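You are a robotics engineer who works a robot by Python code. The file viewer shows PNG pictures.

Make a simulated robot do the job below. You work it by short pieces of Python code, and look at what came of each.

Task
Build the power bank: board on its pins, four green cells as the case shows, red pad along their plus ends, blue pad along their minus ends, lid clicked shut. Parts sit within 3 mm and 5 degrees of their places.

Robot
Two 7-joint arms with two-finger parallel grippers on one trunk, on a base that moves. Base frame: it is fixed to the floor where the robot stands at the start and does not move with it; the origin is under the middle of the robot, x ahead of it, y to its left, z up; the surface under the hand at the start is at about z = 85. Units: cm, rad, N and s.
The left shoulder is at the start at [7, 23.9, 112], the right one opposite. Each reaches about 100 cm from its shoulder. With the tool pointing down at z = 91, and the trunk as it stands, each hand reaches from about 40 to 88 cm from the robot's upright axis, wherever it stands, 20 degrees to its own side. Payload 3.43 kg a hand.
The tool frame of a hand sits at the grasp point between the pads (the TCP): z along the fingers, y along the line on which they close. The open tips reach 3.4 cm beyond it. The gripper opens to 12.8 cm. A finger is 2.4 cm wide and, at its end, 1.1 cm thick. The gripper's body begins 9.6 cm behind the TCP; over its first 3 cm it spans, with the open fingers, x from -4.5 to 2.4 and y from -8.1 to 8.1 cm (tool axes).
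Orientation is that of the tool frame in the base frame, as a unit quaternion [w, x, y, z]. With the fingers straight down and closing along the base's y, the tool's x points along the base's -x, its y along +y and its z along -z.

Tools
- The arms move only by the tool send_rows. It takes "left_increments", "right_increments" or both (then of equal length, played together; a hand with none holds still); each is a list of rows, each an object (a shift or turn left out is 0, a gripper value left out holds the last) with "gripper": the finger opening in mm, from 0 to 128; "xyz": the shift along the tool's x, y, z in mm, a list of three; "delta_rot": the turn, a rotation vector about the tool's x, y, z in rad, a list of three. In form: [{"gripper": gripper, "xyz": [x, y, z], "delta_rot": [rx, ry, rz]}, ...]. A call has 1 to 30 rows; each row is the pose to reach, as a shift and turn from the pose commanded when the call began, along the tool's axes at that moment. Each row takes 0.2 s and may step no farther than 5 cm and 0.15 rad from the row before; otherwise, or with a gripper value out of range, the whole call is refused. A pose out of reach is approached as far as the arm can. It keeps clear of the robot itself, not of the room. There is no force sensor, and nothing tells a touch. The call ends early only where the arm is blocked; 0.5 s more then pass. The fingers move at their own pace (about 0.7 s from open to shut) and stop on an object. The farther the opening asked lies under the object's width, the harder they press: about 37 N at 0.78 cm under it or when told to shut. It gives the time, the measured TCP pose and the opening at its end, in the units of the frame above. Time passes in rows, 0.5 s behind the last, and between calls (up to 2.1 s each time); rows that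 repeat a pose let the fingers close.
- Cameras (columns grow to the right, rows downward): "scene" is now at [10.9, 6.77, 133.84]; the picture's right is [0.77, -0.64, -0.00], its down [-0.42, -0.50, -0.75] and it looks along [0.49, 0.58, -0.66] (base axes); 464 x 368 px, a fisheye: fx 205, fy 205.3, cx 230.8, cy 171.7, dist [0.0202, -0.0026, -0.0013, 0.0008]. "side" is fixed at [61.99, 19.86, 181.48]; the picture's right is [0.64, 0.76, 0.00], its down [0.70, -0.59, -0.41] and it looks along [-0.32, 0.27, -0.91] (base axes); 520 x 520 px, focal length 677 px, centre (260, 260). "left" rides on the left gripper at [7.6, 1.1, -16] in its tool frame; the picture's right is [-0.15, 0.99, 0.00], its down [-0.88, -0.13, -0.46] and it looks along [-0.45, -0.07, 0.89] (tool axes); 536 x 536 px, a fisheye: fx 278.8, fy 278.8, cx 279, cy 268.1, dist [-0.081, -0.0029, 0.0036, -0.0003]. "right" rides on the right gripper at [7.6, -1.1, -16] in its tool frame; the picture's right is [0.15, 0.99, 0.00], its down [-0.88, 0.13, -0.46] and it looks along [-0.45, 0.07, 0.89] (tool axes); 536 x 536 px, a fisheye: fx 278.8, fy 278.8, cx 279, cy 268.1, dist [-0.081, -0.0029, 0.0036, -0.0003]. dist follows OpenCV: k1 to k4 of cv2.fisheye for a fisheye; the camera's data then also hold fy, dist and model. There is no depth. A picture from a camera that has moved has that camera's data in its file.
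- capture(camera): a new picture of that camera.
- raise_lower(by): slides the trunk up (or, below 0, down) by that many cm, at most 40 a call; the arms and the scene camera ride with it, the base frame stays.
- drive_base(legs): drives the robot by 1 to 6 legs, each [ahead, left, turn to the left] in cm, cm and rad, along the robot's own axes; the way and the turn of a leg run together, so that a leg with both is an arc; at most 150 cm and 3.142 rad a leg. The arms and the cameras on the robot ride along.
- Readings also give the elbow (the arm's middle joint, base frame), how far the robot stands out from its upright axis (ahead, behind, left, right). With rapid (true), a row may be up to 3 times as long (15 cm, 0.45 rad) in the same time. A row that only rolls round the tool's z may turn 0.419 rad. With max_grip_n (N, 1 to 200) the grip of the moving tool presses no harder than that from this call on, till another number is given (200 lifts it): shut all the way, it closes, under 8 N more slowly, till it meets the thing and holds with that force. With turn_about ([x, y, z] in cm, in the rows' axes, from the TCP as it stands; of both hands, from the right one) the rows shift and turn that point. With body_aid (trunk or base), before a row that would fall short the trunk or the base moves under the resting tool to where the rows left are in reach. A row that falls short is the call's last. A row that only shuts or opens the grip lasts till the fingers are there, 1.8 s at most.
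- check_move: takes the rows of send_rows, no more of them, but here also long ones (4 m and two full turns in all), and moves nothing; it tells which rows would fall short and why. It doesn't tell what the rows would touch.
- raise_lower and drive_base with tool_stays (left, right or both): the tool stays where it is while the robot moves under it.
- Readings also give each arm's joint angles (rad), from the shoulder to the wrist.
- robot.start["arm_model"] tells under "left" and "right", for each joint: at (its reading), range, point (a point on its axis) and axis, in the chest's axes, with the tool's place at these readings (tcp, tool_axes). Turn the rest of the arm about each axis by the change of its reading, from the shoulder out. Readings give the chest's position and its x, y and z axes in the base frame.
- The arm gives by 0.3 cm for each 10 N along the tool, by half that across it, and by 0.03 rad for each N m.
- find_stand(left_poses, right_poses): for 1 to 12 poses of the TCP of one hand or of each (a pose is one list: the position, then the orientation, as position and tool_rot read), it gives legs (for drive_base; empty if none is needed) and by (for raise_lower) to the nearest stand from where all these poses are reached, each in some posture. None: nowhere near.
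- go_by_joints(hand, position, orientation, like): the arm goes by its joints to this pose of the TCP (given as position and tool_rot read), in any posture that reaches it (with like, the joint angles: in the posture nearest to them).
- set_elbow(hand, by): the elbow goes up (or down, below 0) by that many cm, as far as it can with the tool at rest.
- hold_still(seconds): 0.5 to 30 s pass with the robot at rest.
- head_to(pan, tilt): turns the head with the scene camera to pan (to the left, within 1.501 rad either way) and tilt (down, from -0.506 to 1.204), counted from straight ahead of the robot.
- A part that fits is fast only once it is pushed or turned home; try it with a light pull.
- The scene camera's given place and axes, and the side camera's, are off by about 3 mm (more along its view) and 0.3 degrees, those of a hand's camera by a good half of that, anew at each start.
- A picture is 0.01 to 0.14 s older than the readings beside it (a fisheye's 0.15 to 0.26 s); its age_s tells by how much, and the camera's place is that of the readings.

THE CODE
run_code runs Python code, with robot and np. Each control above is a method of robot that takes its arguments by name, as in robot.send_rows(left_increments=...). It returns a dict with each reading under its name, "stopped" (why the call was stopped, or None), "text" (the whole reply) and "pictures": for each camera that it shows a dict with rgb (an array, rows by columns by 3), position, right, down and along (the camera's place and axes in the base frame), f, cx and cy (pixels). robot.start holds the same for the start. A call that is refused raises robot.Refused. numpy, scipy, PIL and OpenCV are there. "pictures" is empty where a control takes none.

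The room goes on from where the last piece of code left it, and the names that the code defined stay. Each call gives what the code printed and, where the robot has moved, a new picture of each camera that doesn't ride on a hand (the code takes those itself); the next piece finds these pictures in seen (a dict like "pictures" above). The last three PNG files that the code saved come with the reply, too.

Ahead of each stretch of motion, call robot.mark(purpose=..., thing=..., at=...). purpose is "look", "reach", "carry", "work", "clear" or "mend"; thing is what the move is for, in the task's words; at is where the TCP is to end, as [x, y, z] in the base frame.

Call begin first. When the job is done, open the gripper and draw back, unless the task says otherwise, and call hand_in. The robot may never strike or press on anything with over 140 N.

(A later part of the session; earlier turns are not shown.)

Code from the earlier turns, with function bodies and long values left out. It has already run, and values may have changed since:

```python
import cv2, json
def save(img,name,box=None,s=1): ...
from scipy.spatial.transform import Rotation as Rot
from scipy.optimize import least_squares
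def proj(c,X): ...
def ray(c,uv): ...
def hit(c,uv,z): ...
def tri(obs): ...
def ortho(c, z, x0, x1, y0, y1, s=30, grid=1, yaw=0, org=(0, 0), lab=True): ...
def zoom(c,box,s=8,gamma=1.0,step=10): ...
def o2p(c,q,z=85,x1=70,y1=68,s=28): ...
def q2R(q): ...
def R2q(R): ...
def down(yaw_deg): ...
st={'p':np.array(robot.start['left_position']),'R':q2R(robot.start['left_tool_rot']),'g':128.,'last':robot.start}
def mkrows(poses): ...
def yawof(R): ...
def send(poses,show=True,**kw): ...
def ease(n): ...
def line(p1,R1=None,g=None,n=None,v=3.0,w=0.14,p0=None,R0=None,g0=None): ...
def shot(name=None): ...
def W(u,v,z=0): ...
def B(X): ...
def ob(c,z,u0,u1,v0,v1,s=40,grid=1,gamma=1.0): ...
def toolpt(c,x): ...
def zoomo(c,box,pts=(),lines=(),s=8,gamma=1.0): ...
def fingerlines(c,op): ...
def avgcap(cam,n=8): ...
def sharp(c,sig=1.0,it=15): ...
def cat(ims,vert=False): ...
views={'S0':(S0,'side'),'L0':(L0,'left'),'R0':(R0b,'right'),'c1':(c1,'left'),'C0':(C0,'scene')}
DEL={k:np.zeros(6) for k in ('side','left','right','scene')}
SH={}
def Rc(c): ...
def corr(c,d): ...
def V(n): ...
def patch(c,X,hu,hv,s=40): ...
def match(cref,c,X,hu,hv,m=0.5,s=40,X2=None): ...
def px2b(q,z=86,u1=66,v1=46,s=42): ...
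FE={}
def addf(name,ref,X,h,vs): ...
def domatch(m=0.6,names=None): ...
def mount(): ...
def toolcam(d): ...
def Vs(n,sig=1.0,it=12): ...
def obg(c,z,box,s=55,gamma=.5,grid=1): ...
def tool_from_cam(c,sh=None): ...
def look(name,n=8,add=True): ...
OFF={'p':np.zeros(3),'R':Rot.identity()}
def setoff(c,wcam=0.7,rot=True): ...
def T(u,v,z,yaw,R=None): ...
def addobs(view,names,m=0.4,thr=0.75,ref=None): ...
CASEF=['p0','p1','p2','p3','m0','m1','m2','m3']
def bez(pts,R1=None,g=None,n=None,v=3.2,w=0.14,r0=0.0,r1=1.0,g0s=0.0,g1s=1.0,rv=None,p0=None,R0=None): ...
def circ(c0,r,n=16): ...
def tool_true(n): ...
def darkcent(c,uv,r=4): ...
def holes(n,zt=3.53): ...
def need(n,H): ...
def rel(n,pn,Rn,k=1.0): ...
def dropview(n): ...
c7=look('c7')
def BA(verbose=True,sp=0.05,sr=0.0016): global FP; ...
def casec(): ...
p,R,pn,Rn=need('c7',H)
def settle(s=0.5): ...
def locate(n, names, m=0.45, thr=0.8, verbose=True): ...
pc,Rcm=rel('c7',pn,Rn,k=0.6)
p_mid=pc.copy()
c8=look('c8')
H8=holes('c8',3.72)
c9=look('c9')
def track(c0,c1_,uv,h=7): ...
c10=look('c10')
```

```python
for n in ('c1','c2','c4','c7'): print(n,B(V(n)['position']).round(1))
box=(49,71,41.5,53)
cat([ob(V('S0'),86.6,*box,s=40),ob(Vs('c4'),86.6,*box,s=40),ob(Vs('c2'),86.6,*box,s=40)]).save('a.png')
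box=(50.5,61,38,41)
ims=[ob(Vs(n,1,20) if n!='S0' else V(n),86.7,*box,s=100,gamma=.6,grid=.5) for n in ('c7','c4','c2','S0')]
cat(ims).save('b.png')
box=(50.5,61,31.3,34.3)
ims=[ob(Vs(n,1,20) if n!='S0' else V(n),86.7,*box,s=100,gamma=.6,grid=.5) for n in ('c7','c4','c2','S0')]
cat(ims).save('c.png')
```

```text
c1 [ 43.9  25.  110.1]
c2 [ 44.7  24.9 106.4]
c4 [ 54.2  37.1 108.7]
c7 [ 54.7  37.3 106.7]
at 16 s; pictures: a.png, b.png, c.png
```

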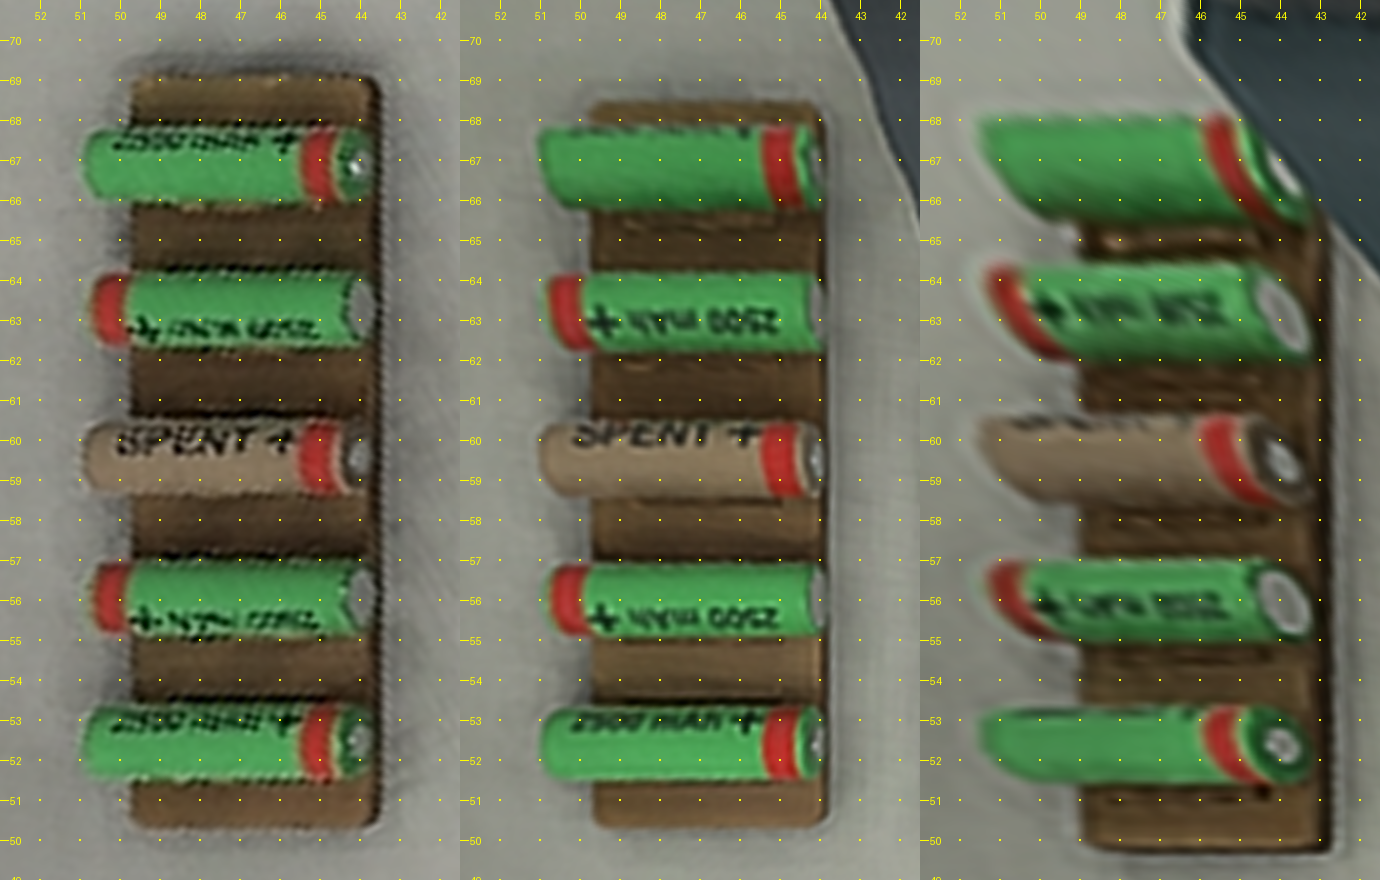

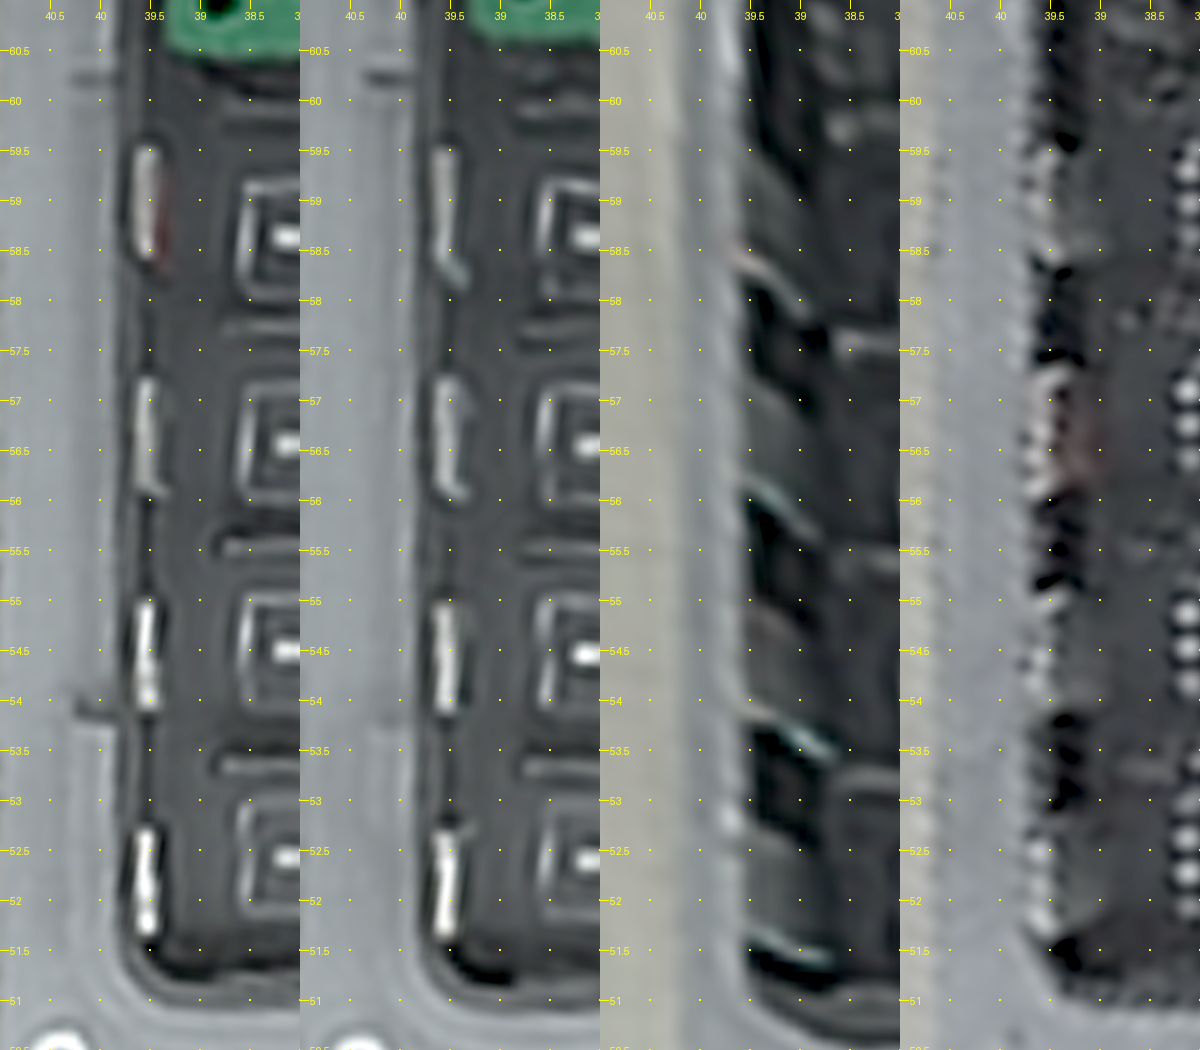

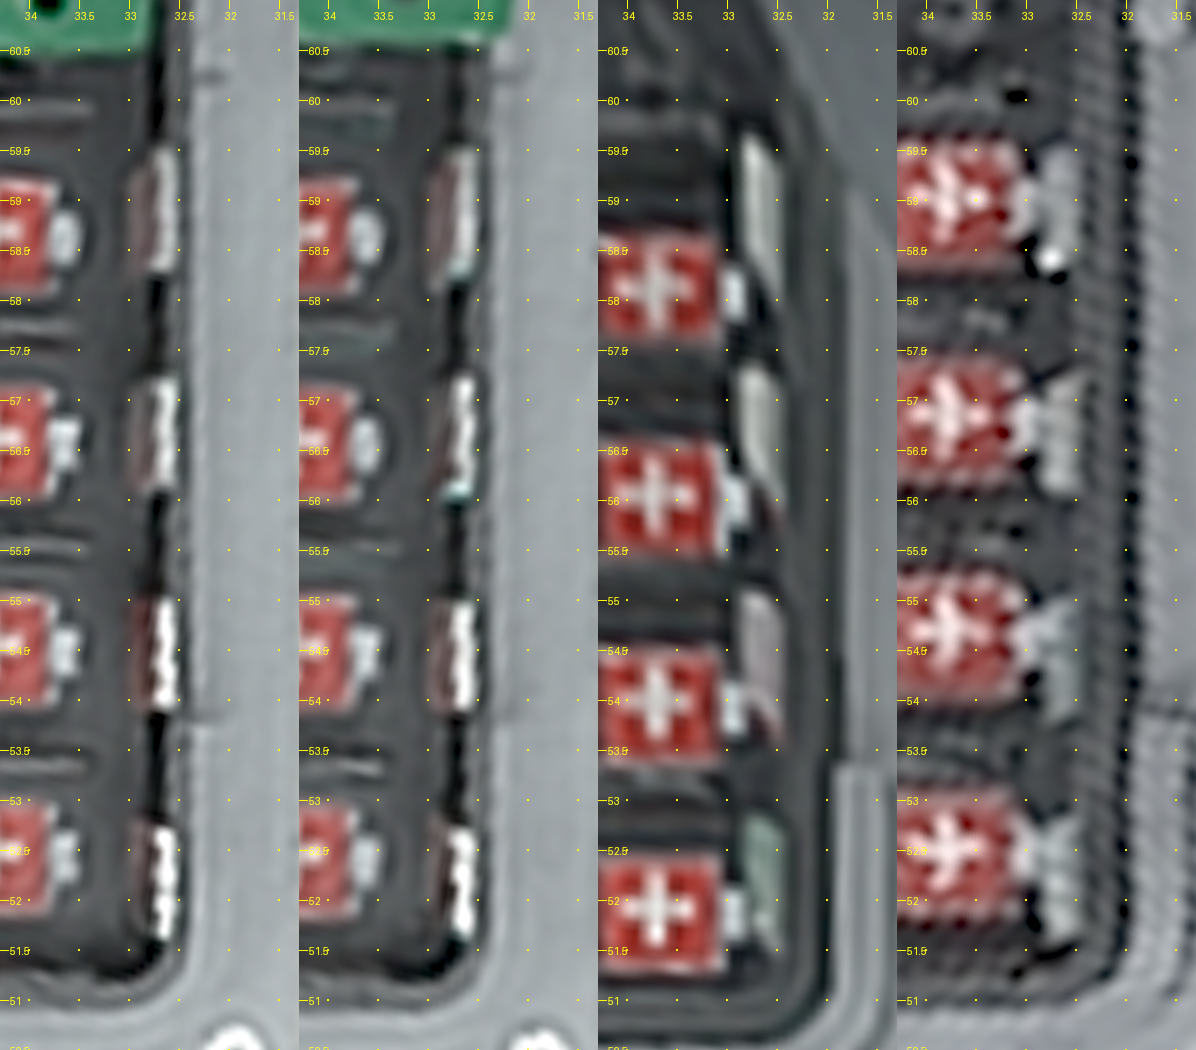

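```python
def sample(c,Pp):
    uv=proj(c,Pp).astype(np.float32); return cv2.remap(np.asarray(c.get('f32',c['rgb']),np.float32),uv[...,0],uv[...,1],cv2.INTER_CUBIC)
def gridb(us,vs,z):
    U,Vv=np.meshgrid(us,vs,indexing='ij'); return U[...,None]*W(1,0)+Vv[...,None]*W(0,1)+np.array([0,0,z])
def celledges(c,u0,v0,z0,hw=.6):
    us=np.arange(u0-2,u0+2,.02); I=sample(c,gridb(us,np.linspace(v0-hw,v0+hw,13),z0)).mean(1)
    g=(I[:,1]-I[:,0])/(I[:,1]+I[:,0]+10); g=I[:,1]-I[:,0]*1.0
    d=np.gradient(cv2.GaussianBlur(g[:,None],(0,0),2)[:,0]); a=np.argmax(np.where((us<u0-.6)&(us>u0-1.6),d,-9)); b=np.argmin(np.where((us>u0+.6)&(us<u0+1.6),d,9))
    return us[a],us[b]
def fitcell(u0,vs,v0=47.4,z0=86.5,pr=True):
    A=[];y=[]
    for n in vs:
        c=V(n); cb_=B(c['position']); a,b=celledges(c,u0,v0,z0)
        for e,sg in ((a,-1),(b,1)):
            t=(e-cb_[0])/(cb_[2]-z0); A.append([1,t,sg*np.hypot(1,t)]); y.append(e)
    x,*_=np.linalg.lstsq(np.array(A),np.array(y),rcond=None)
    if pr: print('u %.2f z %.2f r %.2f'%(x[0],z0+x[1],x[2]),(np.array(A)@x-y).round(2))
    return x
for u0 in (52.42,56.05,63.27,66.85): fitcell(u0,['S0','c1','c2','c4','c5'])
for u0 in (52.42,56.05,63.27,66.85): print([np.mean(celledges(V('S0'),u0,v,86.5,.4)).round(2) for v in (46,47.5,49)],[np.mean(celledges(V('c4'),u0,v,86.5,.4)).round(2) for v in (46,47.5,49)])
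def cyl(u,v0,v1,z,r=.9):
    a=np.linspace(0,2*np.pi,24)
    return [[W(u+r*np.cos(t),v,z+r*np.sin(t)) for t in a] for v in (v0,v1)]
ls=cyl(52.42,44.3,50.65,86.45)+cyl(56.05,44.15,50.5,86.45)+cyl(63.27,44.15,50.5,86.45)+cyl(66.85,44.3,50.65,86.45)
zoomo(Vs('c7'),(345,95,450,290),lines=ls,s=6,gamma=.8).save('a.png')
zoomo(Vs('c2'),(470,195,536,330),lines=ls,s=8,gamma=.8).save('b.png')
zoomo(V('S0'),(325,200,460,300),lines=ls,s=8,gamma=.8).save('c.png')
```

```text
u 52.43 z 86.28 r 0.90 [ 0.01 -0.04 -0.04  0.05 -0.03  0.02  0.05 -0.    0.01 -0.03]
u 56.00 z 86.52 r 0.89 [ 0.02 -0.02 -0.    0.01 -0.02  0.    0.02  0.02 -0.02 -0.02]
u 63.23 z 86.53 r 0.89 [ 0.03 -0.05 -0.02  0.02 -0.03  0.01  0.03  0.    0.01  0.01]
u 66.87 z 86.43 r 0.86 [ 0.02 -0.1  -0.01  0.03 -0.08 -0.02  0.06  0.02  0.03  0.05]
[np.float64(52.46), np.float64(52.46), np.float64(52.45)] [np.float64(52.43), np.float64(52.42), np.float64(52.42)]
[np.float64(56.0), np.float64(56.0), np.float64(56.02)] [np.float64(55.99), np.float64(55.98), np.float64(55.97)]
[np.float64(63.25), np.float64(63.25), np.float64(63.25)] [np.float64(63.25), np.float64(63.23), np.float64(63.24)]
[np.float64(66.92), np.float64(66.91), np.float64(66.9)] [np.float64(66.84), np.float64(66.81), np.float64(66.81)]
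at 16 s; pictures: a.png, b.png, c.png
```

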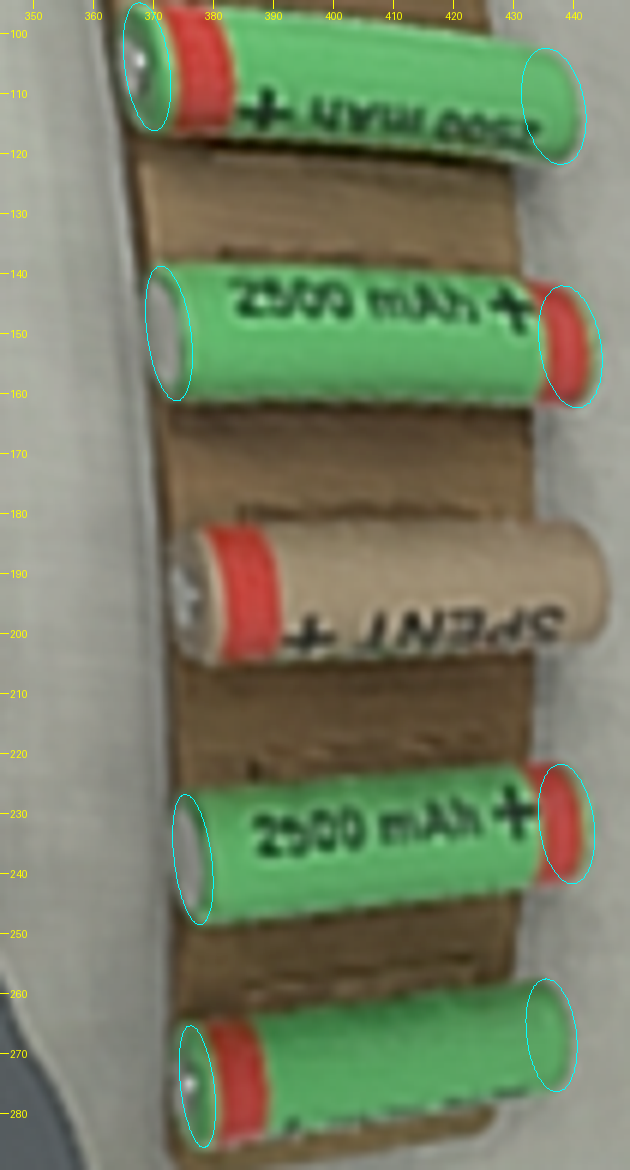

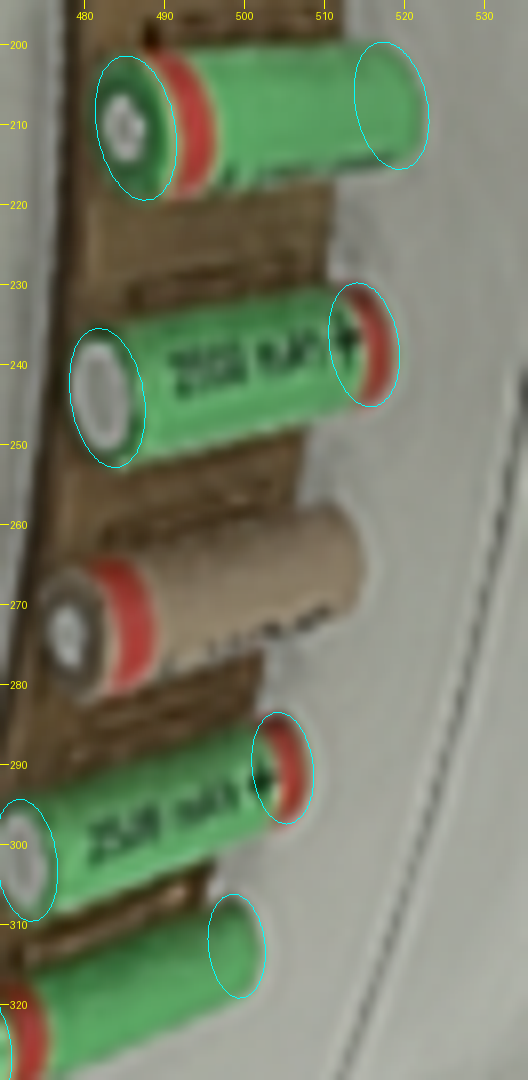

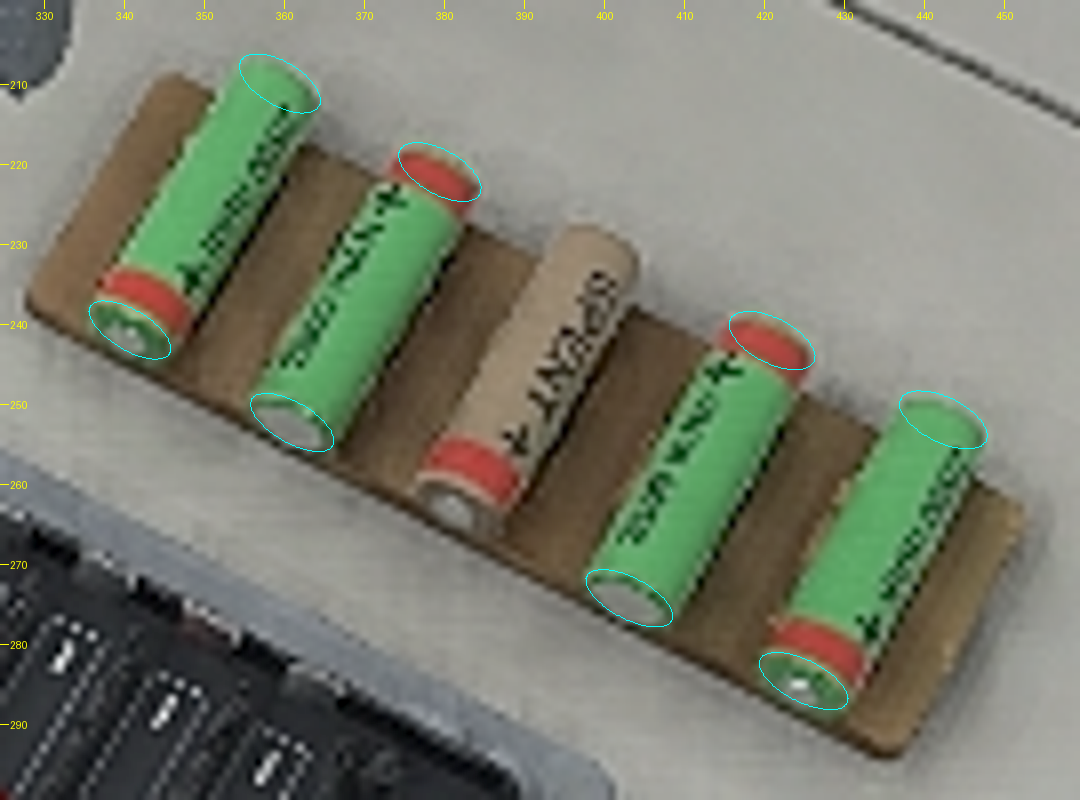

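```python
OFF['p']=W(-0.02,-0.06,0.15)
robot.mark(purpose='clear',thing='board',at=(st['p']+[0,0,2]).round(1).tolist())
p=st['cp']-[0,0,.15]
send([(p,st['cR'],None),(p,st['cR'],53)],max_grip_n=200)
robot.mark(purpose='reach',thing='green cell',at=W(66.85,47.4,90.2).round(1).tolist())
p,R=T(66.85,47.42,91.3,0)
path=bez([st['cp']+[0,0,4.5],p+[0,0,2.5],p],R,g=78,g0s=.25,g1s=.8)
for q in path: print(B(q[0]).round(2),round(q[2]))
send(path); settle()
d1=look('d1'); locate('d1',CASEF+['matNL','matNR','redR','blueL'])
save(d1['rgb'],'a.png',s=2)
ob(Vs('d1'),86.45,50,70,31,53,s=50,gamma=.7).save('b.png')
```

```text
t 16.9 stopped None p [47.36 54.25 90.15] err [ 0.01 -0.24  0.06] ypr [19.45  0.05  0.36] open 5.34 j [1.852, 1.445, -1.855, 1.915, 1.595, -1.557, 0.805]
[62.54 36.16 90.63] 53
[62.84 36.95 91.91] 53
[63.59 38.91 92.88] 56
[64.56 41.45 93.24] 64
[65.54 44.01 93.08] 72
[66.35 46.12 92.51] 77
[66.81 47.32 91.66] 78
[66.87 47.48 91.15] 78
t 18.9 stopped None p [47.64 66.78 91.46] err [-0.13  0.12  0.31] ypr [19.11 -0.02  0.11] open 7.74 j [1.822, 1.494, -1.782, 1.595, 1.585, -1.606, 0.431]
d1 cam-tool [66.74 47.59 91.36] [19.01 -0.12  0.21] | read [66.79 47.63 91.45] [19.11 -0.15  0.21] | cmd [66.87 47.48 91.15] [19.  0.  0.]
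d1 true tool [66.8  47.61 91.41] [19.04 -0.13  0.19] marks ['p0', 'p1', 'p2', 'p3', 'm0', 'm1', 'm2', 'm3', 'matNL', 'matNR', 'blueL'] rms px 0.16 true-cmd [-0.07  0.13  0.26]
at 19 s; pictures: scene, side, a.png, b.png
```

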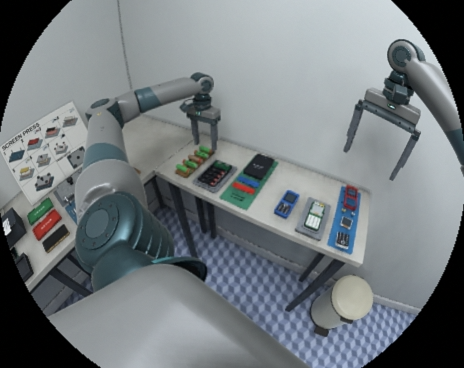

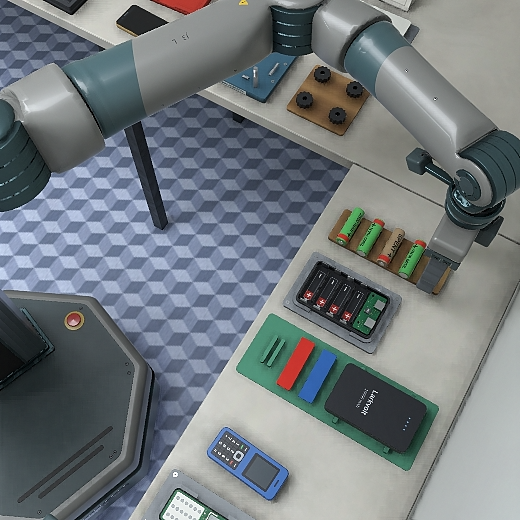

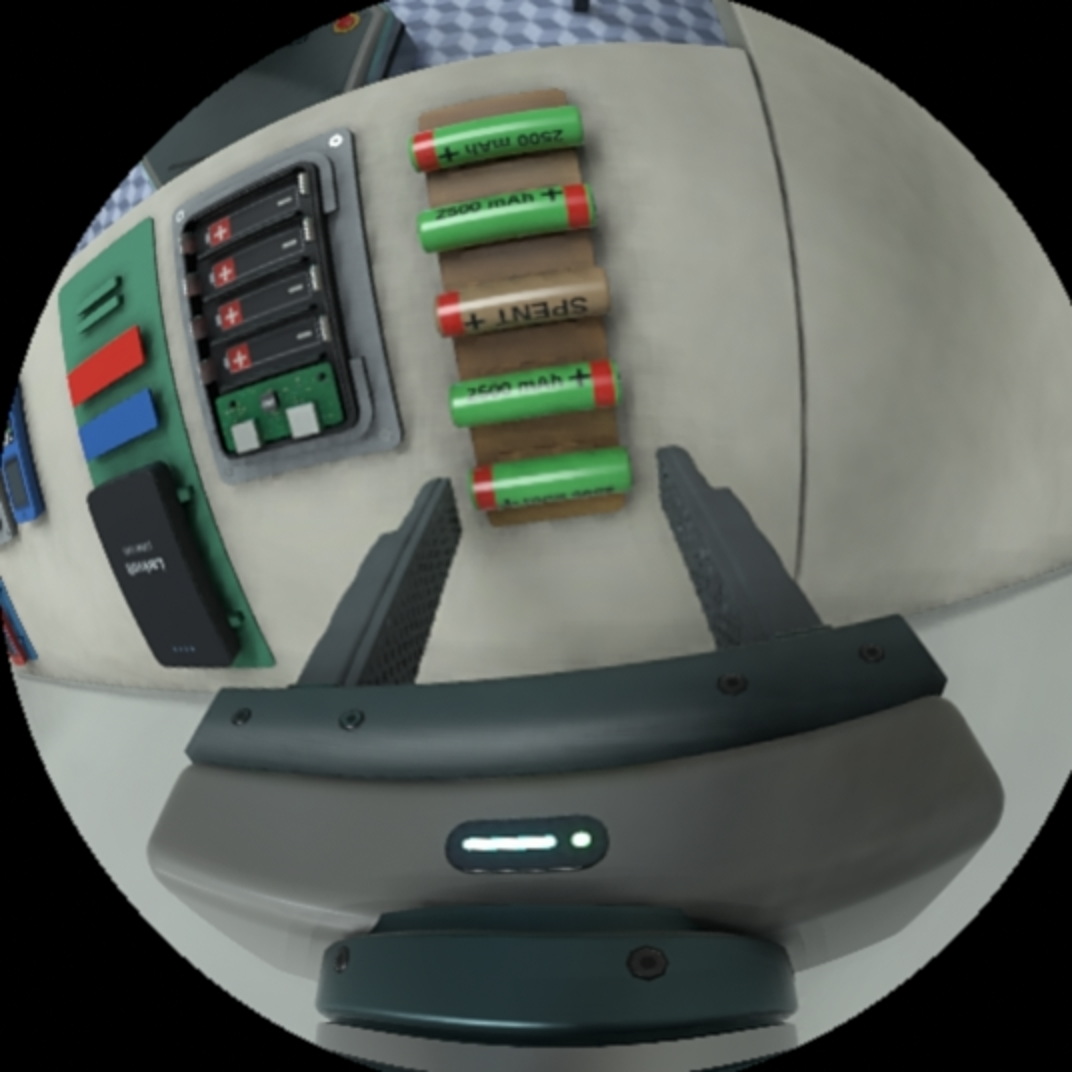

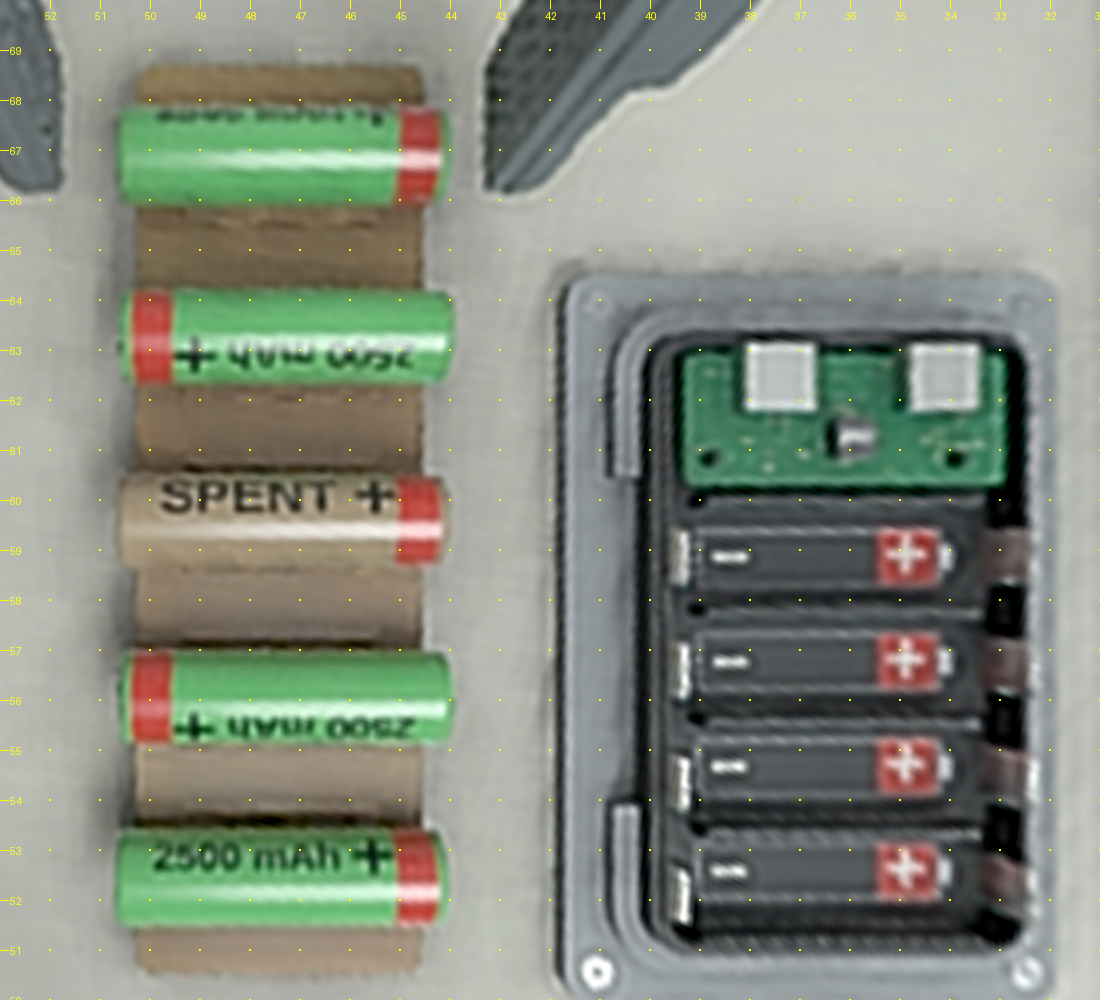

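```python
for n in ('c6','c8','c9','c10'): dropview(n)
BA(['p0','p3','m0','m3','matNL','blueL'])
def cellend(c,u0,z0,vg,sg,r=.9):
    # apparent v (in plane z0) of the outer edge of the red band/ end along the cell's top line
    vs=np.arange(vg-.7,vg+.7,.02); I=sample(c,gridb(np.linspace(u0-.15,u0+.15,5),vs,z0)).mean(0); return vs,I
# red band's inner edge at the top line of each cell, triangulated over views
def band(u0,vg,vs_):
    A=[];y=[]
    for n in vs_:
        c=V(n); cb_=B(c['position']); vs,I=cellend(c,u0,87.35,vg,1); g=I[:,0]-I[:,1]; g=(g-g.min())/(g.max()-g.min())
        w=np.clip(g-.5,0,None); e=(w*vs).sum()/w.sum(); t=(e-cb_[1])/(cb_[2]-87.35); A.append([1,t]); y.append(e)
    x,*_=np.linalg.lstsq(np.array(A),np.array(y),rcond=None); print(u0,'band v %.2f top z %.2f'%(x[0],87.35+x[1]),(np.array(A)@x-y).round(2))
for u0,vg in ((52.43,44.8),(56.02,49.9),(59.63,44.8),(63.24,49.9)): band(u0,vg,['S0','c1','c2','c5','c7','d1'])
band(66.85,44.8,['S0','c5','c7','d1'])
for u0 in (52.42,56.05,63.27,66.85): fitcell(u0,['S0','c1','c2','c7','d1'])
ls=cyl(52.42,44.25,50.58,86.5)+cyl(56.02,44.1,50.43,86.5)+cyl(63.24,44.1,50.43,86.5)+cyl(66.85,44.25,50.58,86.5)
zoomo(Vs('d1'),(195,160,345,275),lines=ls,s=8,gamma=.8).save('a.png')
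zoomo(Vs('c7'),(345,95,450,290),lines=ls,s=6,gamma=.8).save('b.png')
```

```text
left [ 0.0981 -0.2211 -0.3713  0.0025  0.002  -0.0012] [0.0389 0.0519 0.1298 0.002  0.0016 0.0015] fp [1.176 3.402 0.068]
c5 [62.77 36.48 90.99] [19.13 -0.18 -0.12] vs cam [-0.11 -0.03  0.07] [-0.05 -0.09  0.05] vs read [-0.08  0.03  0.03] [0.01 0.15 0.02]
c7 [62.59 36.11 90.65] [19.63 -0.08 -0.15] vs cam [ 0.01 -0.05 -0.07] [ 0.01 -0.02  0.06] vs read [-0.06 -0.01  0.05] [-0.02  0.01 -0.06]
d1 [66.78 47.61 91.4 ] [19.04 -0.13  0.2 ] vs cam [0.04 0.02 0.04] [-0.01 -0.02  0.04] vs read [-0.   -0.03 -0.05] [-0.02  0.01 -0.07]
p0 [52.33 34.26 85.5 ] [0.06 0.03 0.14] 8 maxres 0.12
p3 [58.91 34.26 85.52] [0.06 0.03 0.14] 8 maxres 0.18
m0 [52.28 37.92 85.52] [0.06 0.03 0.14] 8 maxres 0.23
m3 [58.85 37.95 85.53] [0.06 0.03 0.14] 9 maxres 0.35
blueL [59.49 27.8  85.82] [0.06 0.03 0.14] 8 maxres 0.67
matNL [48.92 28.84 84.7 ] [0.06 0.04 0.14] 9 maxres 0.57
52.43 band v 44.78 top z 87.32 [ 0.02 -0.01 -0.01  0.01  0.   -0.01]
56.02 band v 49.88 top z 87.40 [ 0.02 -0.01 -0.02  0.03  0.02 -0.04]
59.63 band v 44.77 top z 87.37 [ 0.01 -0.   -0.02  0.01  0.01 -0.02]
63.24 band v 49.87 top z 87.43 [ 0.    0.02 -0.04  0.03  0.02 -0.03]
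66.85 band v 44.76 top z 87.32 [-0.    0.01 -0.   -0.  ]
u 52.40 z 86.34 r 0.89 [ 0.02 -0.05 -0.02  0.05 -0.03  0.01  0.02 -0.03  0.01  0.01]
u 56.00 z 86.52 r 0.88 [ 0.02  0.01  0.    0.   -0.02  0.01  0.01 -0.01 -0.01 -0.01]
u 63.21 z 86.54 r 0.89 [ 0.04 -0.05 -0.03  0.01 -0.04  0.03  0.03  0.    0.01 -0.01]
u 66.84 z 86.45 r 0.86 [ 0.03 -0.11 -0.01  0.05 -0.08 -0.02  0.05  0.04  0.03  0.02]
at 19 s; pictures: a.png, b.png
```

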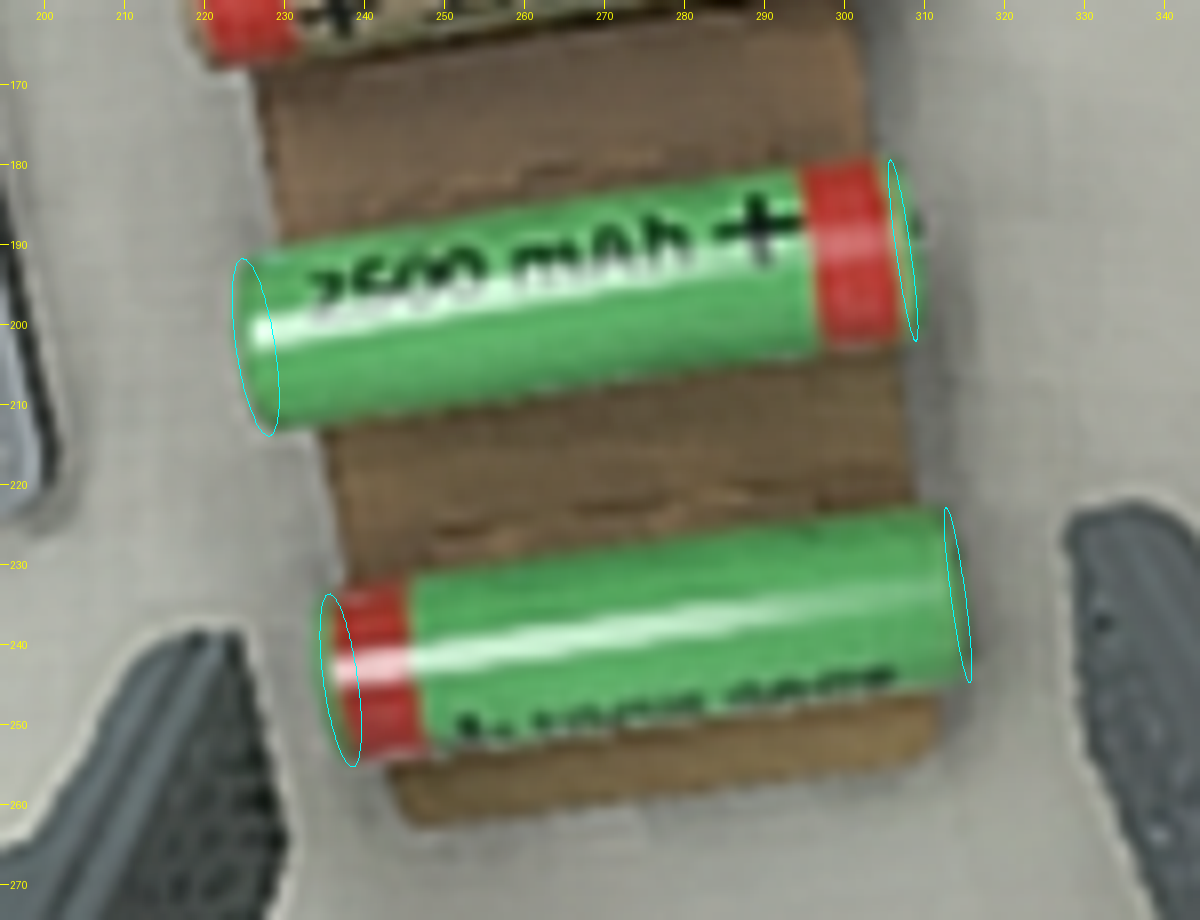

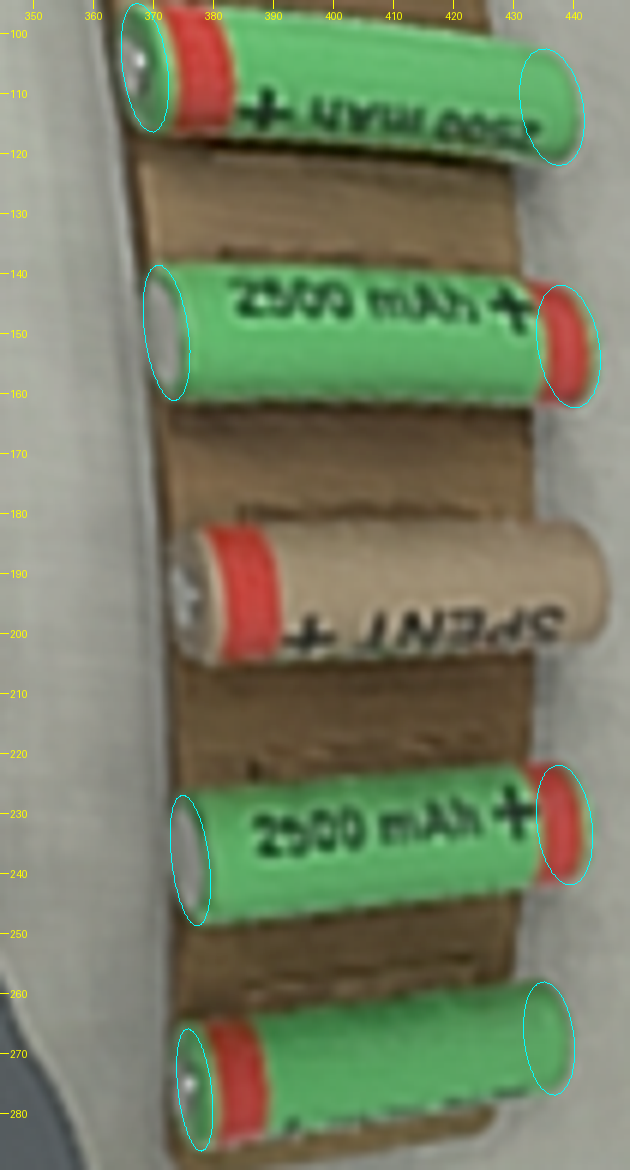

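```python
def carry_ok(): return 5.9<st['last']['left_opening']<6.7
pc,Rcm=rel('d1',W(66.84,47.38,90.2),down(19),k=0)
r=send(line(pc,Rcm,n=3,g=73)+[(pc,Rcm,55)],max_grip_n=25)
print(B(st['p']).round(2))
d2=look('d2',add=False)
zoomo(sharp(corr(d2,DEL['left'])),(205,200,345,285),s=8,gamma=.8).save('a.png')
```

```text
t 21.8 stopped None p [47.68 66.52 90.07] err [-0.22  0.05  0.12] ypr [19.23 -0.36  0.06] open 6.39 j [1.792, 1.496, -1.789, 1.602, 1.581, -1.566, 0.438]
[66.74 47.37 90.07]
d2 cam-tool [66.82 47.4  90.1 ] [19.21 -0.33  0.03] | read [66.74 47.37 90.07] [19.23 -0.36  0.06] | cmd [66.93 47.25 89.95] [19.  0.  0.]
at 22 s; pictures: scene, side, a.png
```

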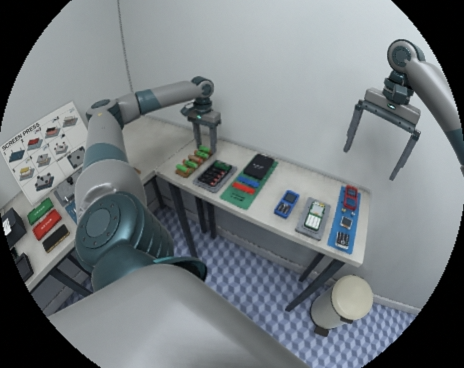

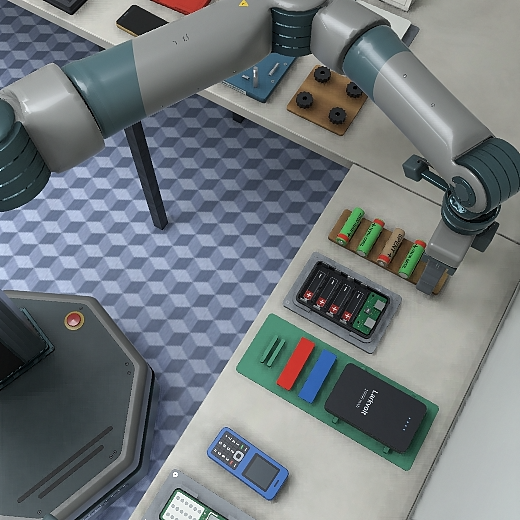

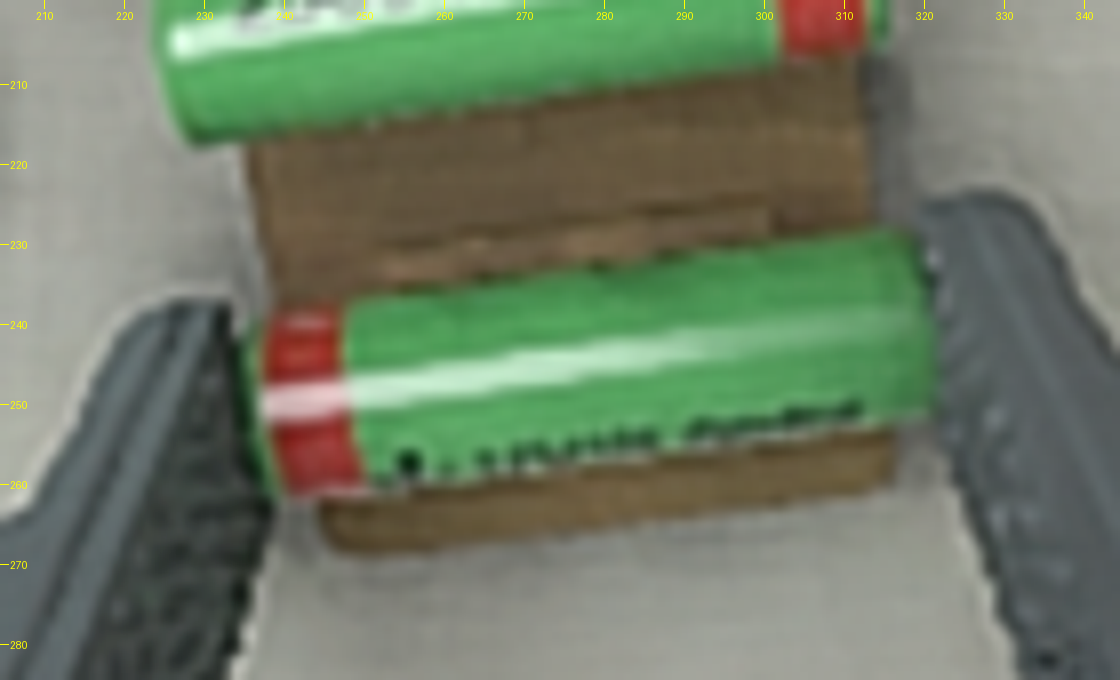

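```python
BAYU=[52.22,54.43,56.64,58.85]; BAYV=36.09
OFF['p']=W(-0.05,0.0,0.17)
robot.mark(purpose='carry',thing='green cell',at=W(BAYU[3],BAYV,90.3).round(1).tolist())
p,R=T(BAYU[3],BAYV,91.8,0)
path=bez([st['cp']+[0,0,6],p+[0,0,2.5],p],R)
for q in path: print(B(q[0]).round(2))
send(path); settle()
STATIC=['p0','p1','p2','m0','m1','m2','matNL','matNR','redR','blueL']
d3=look('d3'); locate('d3',STATIC)
def heldcell(n,zt=3.62):
    # cell axis in the tool frame from its outlines
    tc=toolcam(DEL['left']); tc['f32']=views[n][0]['f32']; xs=np.arange(-2,2,.02); out=[]
    for y in (-1.6,0,1.6,2.6):
        X,Y=np.meshgrid(xs,np.linspace(y-.3,y+.3,9),indexing='ij'); I=sample(tc,np.stack([X,Y,np.full_like(X,zt)],-1)).mean(1)
        g=I[:,1]-.5*(I[:,0]+I[:,2]); d=np.gradient(cv2.GaussianBlur(g[:,None],(0,0),2)[:,0])
        a=np.argmax(np.where((xs<-.5)&(xs>-1.6),d,-9)); b=np.argmin(np.where((xs>.5)&(xs<1.6),d,9)); out.append((y,xs[a],xs[b]))
    o=np.array(out); k=np.polyfit(o[:,0],o[:,1:].mean(1),1); print('held cell x',k[1].round(3),'slope deg',np.degrees(k[0]).round(2),'widths',(o[:,2]-o[:,1]).round(2)); return k
k=heldcell('d3')
def cellworld(n,k,zt=3.62):
    p,R=tool_true(n); e=[p+R.apply([k[1]+k[0]*y,y,zt]) for y in (-3.25,3.25)]; print('cell ends',B(e[0]).round(2),B(e[1]).round(2)); return np.array(e)
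e=cellworld('d3',k)
def contacts(u,z=86.96): return [[W(u-.6,v,z),W(u+.6,v,z)] for v in (32.68,39.51)]
zoomo(Vs('d3'),(205,150,345,285),lines=sum([contacts(u) for u in BAYU],[]),s=8,gamma=.7).save('a.png')
```

```text
[66.91 47.23 90.44]
[66.61 46.81 91.77]
[65.62 45.44 93.13]
[64.11 43.34 93.85]
[62.44 41.01 93.95]
[60.88 38.84 93.6 ]
[59.66 37.15 92.93]
[58.99 36.22 92.09]
[58.9  36.09 91.63]
t 23.9 stopped None p [43.95 53.21 91.82] err [ 0.01 -0.09  0.19] ypr [19.11 -0.34 -0.06] open 6.39 j [1.768, 1.515, -1.703, 2.026, 1.6, -1.62, 0.846]
d3 cam-tool [58.96 35.98 91.8 ] [19.14 -0.18 -0.06] | read [58.87 36.01 91.81] [19.11 -0.34 -0.06] | cmd [58.9  36.09 91.63] [19.  0.  0.]
d3 true tool [58.94 36.05 91.8 ] [19.15 -0.25 -0.04] marks ['p0', 'p1', 'p2', 'm0', 'm1', 'm2', 'matNL', 'matNR', 'redR', 'blueL'] rms px 0.14 true-cmd [ 0.04 -0.04  0.17]
held cell x -0.012 slope deg 0.21 widths [1.82 1.76 1.74 1.8 ]
cell ends [58.99 32.79 88.18] [58.95 39.29 88.18]
at 24 s; pictures: scene, side, a.png
```

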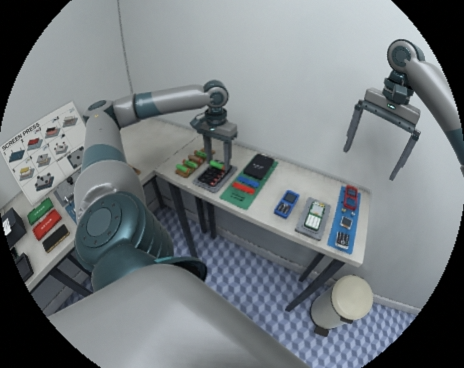

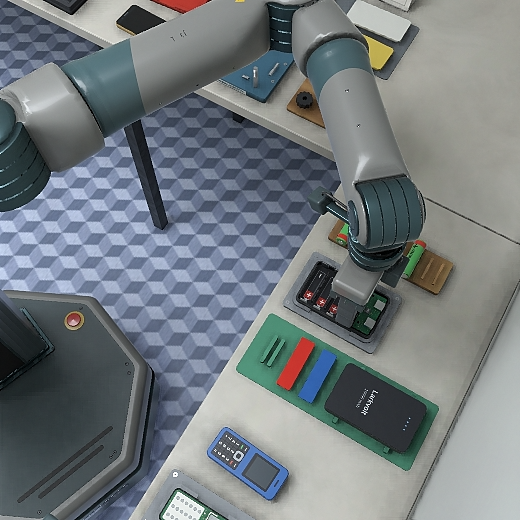

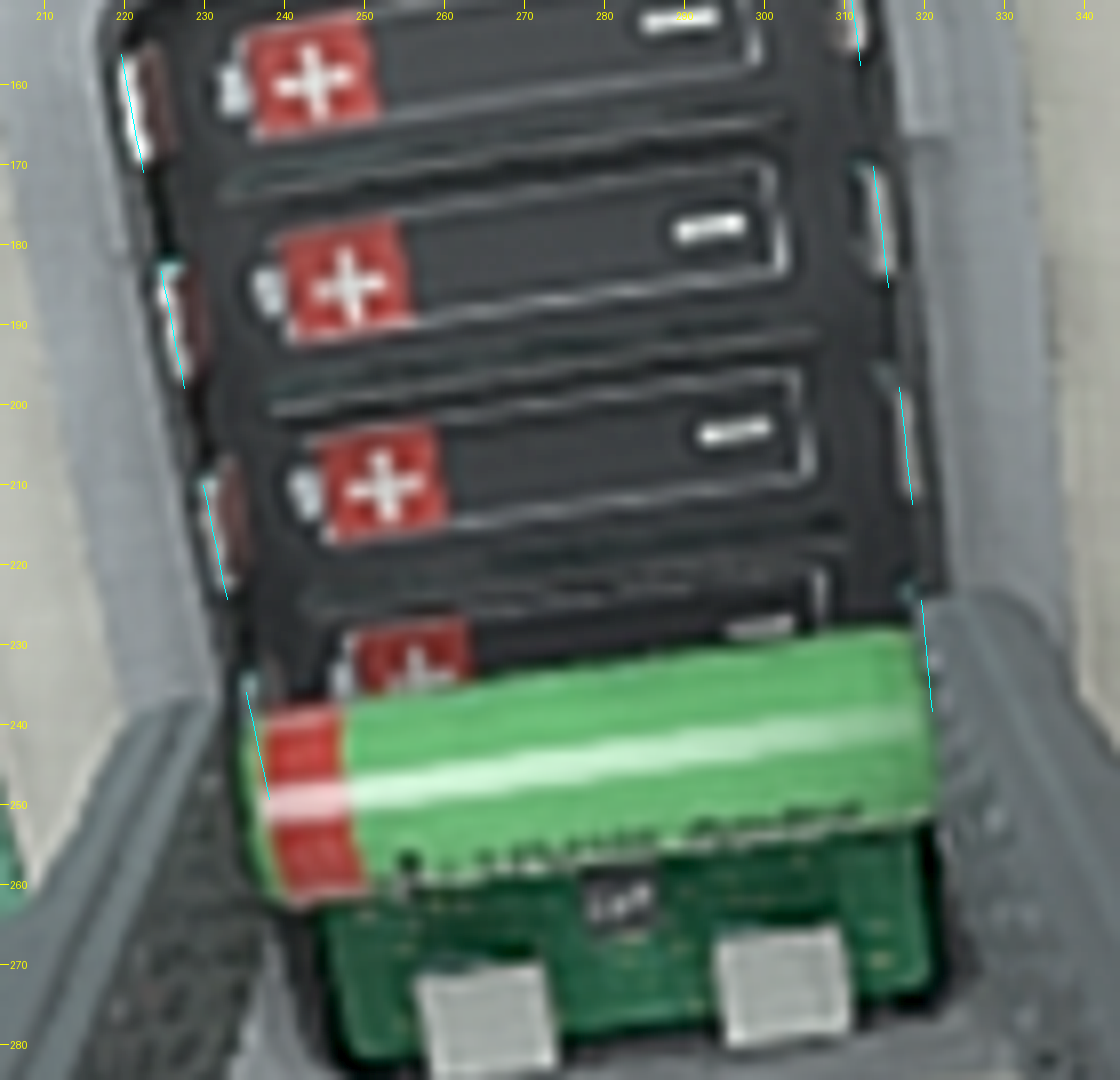

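```python
def lower_cell(n,e,bay,ztip=86.95):
    p,R=tool_true(n); d=W(BAYU[bay],BAYV,0)-e.mean(0); d[2]=0
    a=B(e[1])-B(e[0]); a=a*np.sign(a[1]); dy=np.degrees(np.arctan2(a[0],a[1]))
    pc=views[n][0]['cp']+d+[0,0,ztip+3.4-p[2]]; Rn=Rot.from_euler('z',0.5*dy,degrees=True)*views[n][0]['cR']
    pm=pc.copy(); pm[2]=st['cp'][2]-0.15
    print('shift',B(d).round(2),'turn',dy.round(2))
    return [(pm,Rn,None)]+line(pc,Rn,n=4,p0=pm,R0=Rn)
send(lower_cell('d3',e,3)); settle()
d4=look('d4'); locate('d4',STATIC)
k=heldcell('d4'); e=cellworld('d4',k)
zoomo(Vs('d4'),(205,180,345,295),lines=sum([contacts(u) for u in BAYU[:3]],[]),s=8,gamma=.7).save('a.png')
```

```text
shift [-0.12  0.05  0.  ] turn -0.37
t 25.7 stopped None p [43.69 53.26 90.63] err [-0.13 -0.04  0.45] ypr [18.76 -0.47  0.04] open 6.39 j [1.742, 1.522, -1.712, 2.033, 1.583, -1.588, 0.838]
d4 cam-tool [58.79 36.09 90.61] [18.67 -0.22 -0.05] | read [58.66 36.13 90.62] [18.76 -0.23 -0.04] | cmd [58.78 36.14 90.18] [18.82  0.    0.  ]
d4 true tool [58.74 36.1  90.61] [18.67 -0.22 -0.05] marks ['p0', 'p1', 'p2', 'm0', 'm1', 'm2', 'matNL', 'matNR', 'redR', 'blueL'] rms px 0.12 true-cmd [-0.04 -0.04  0.43]
held cell x -0.025 slope deg 0.19 widths [1.82 1.76 1.76 1.84]
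cell ends [58.77 32.84 86.99] [58.79 39.34 86.99]
at 26 s; pictures: scene, side, a.png
```

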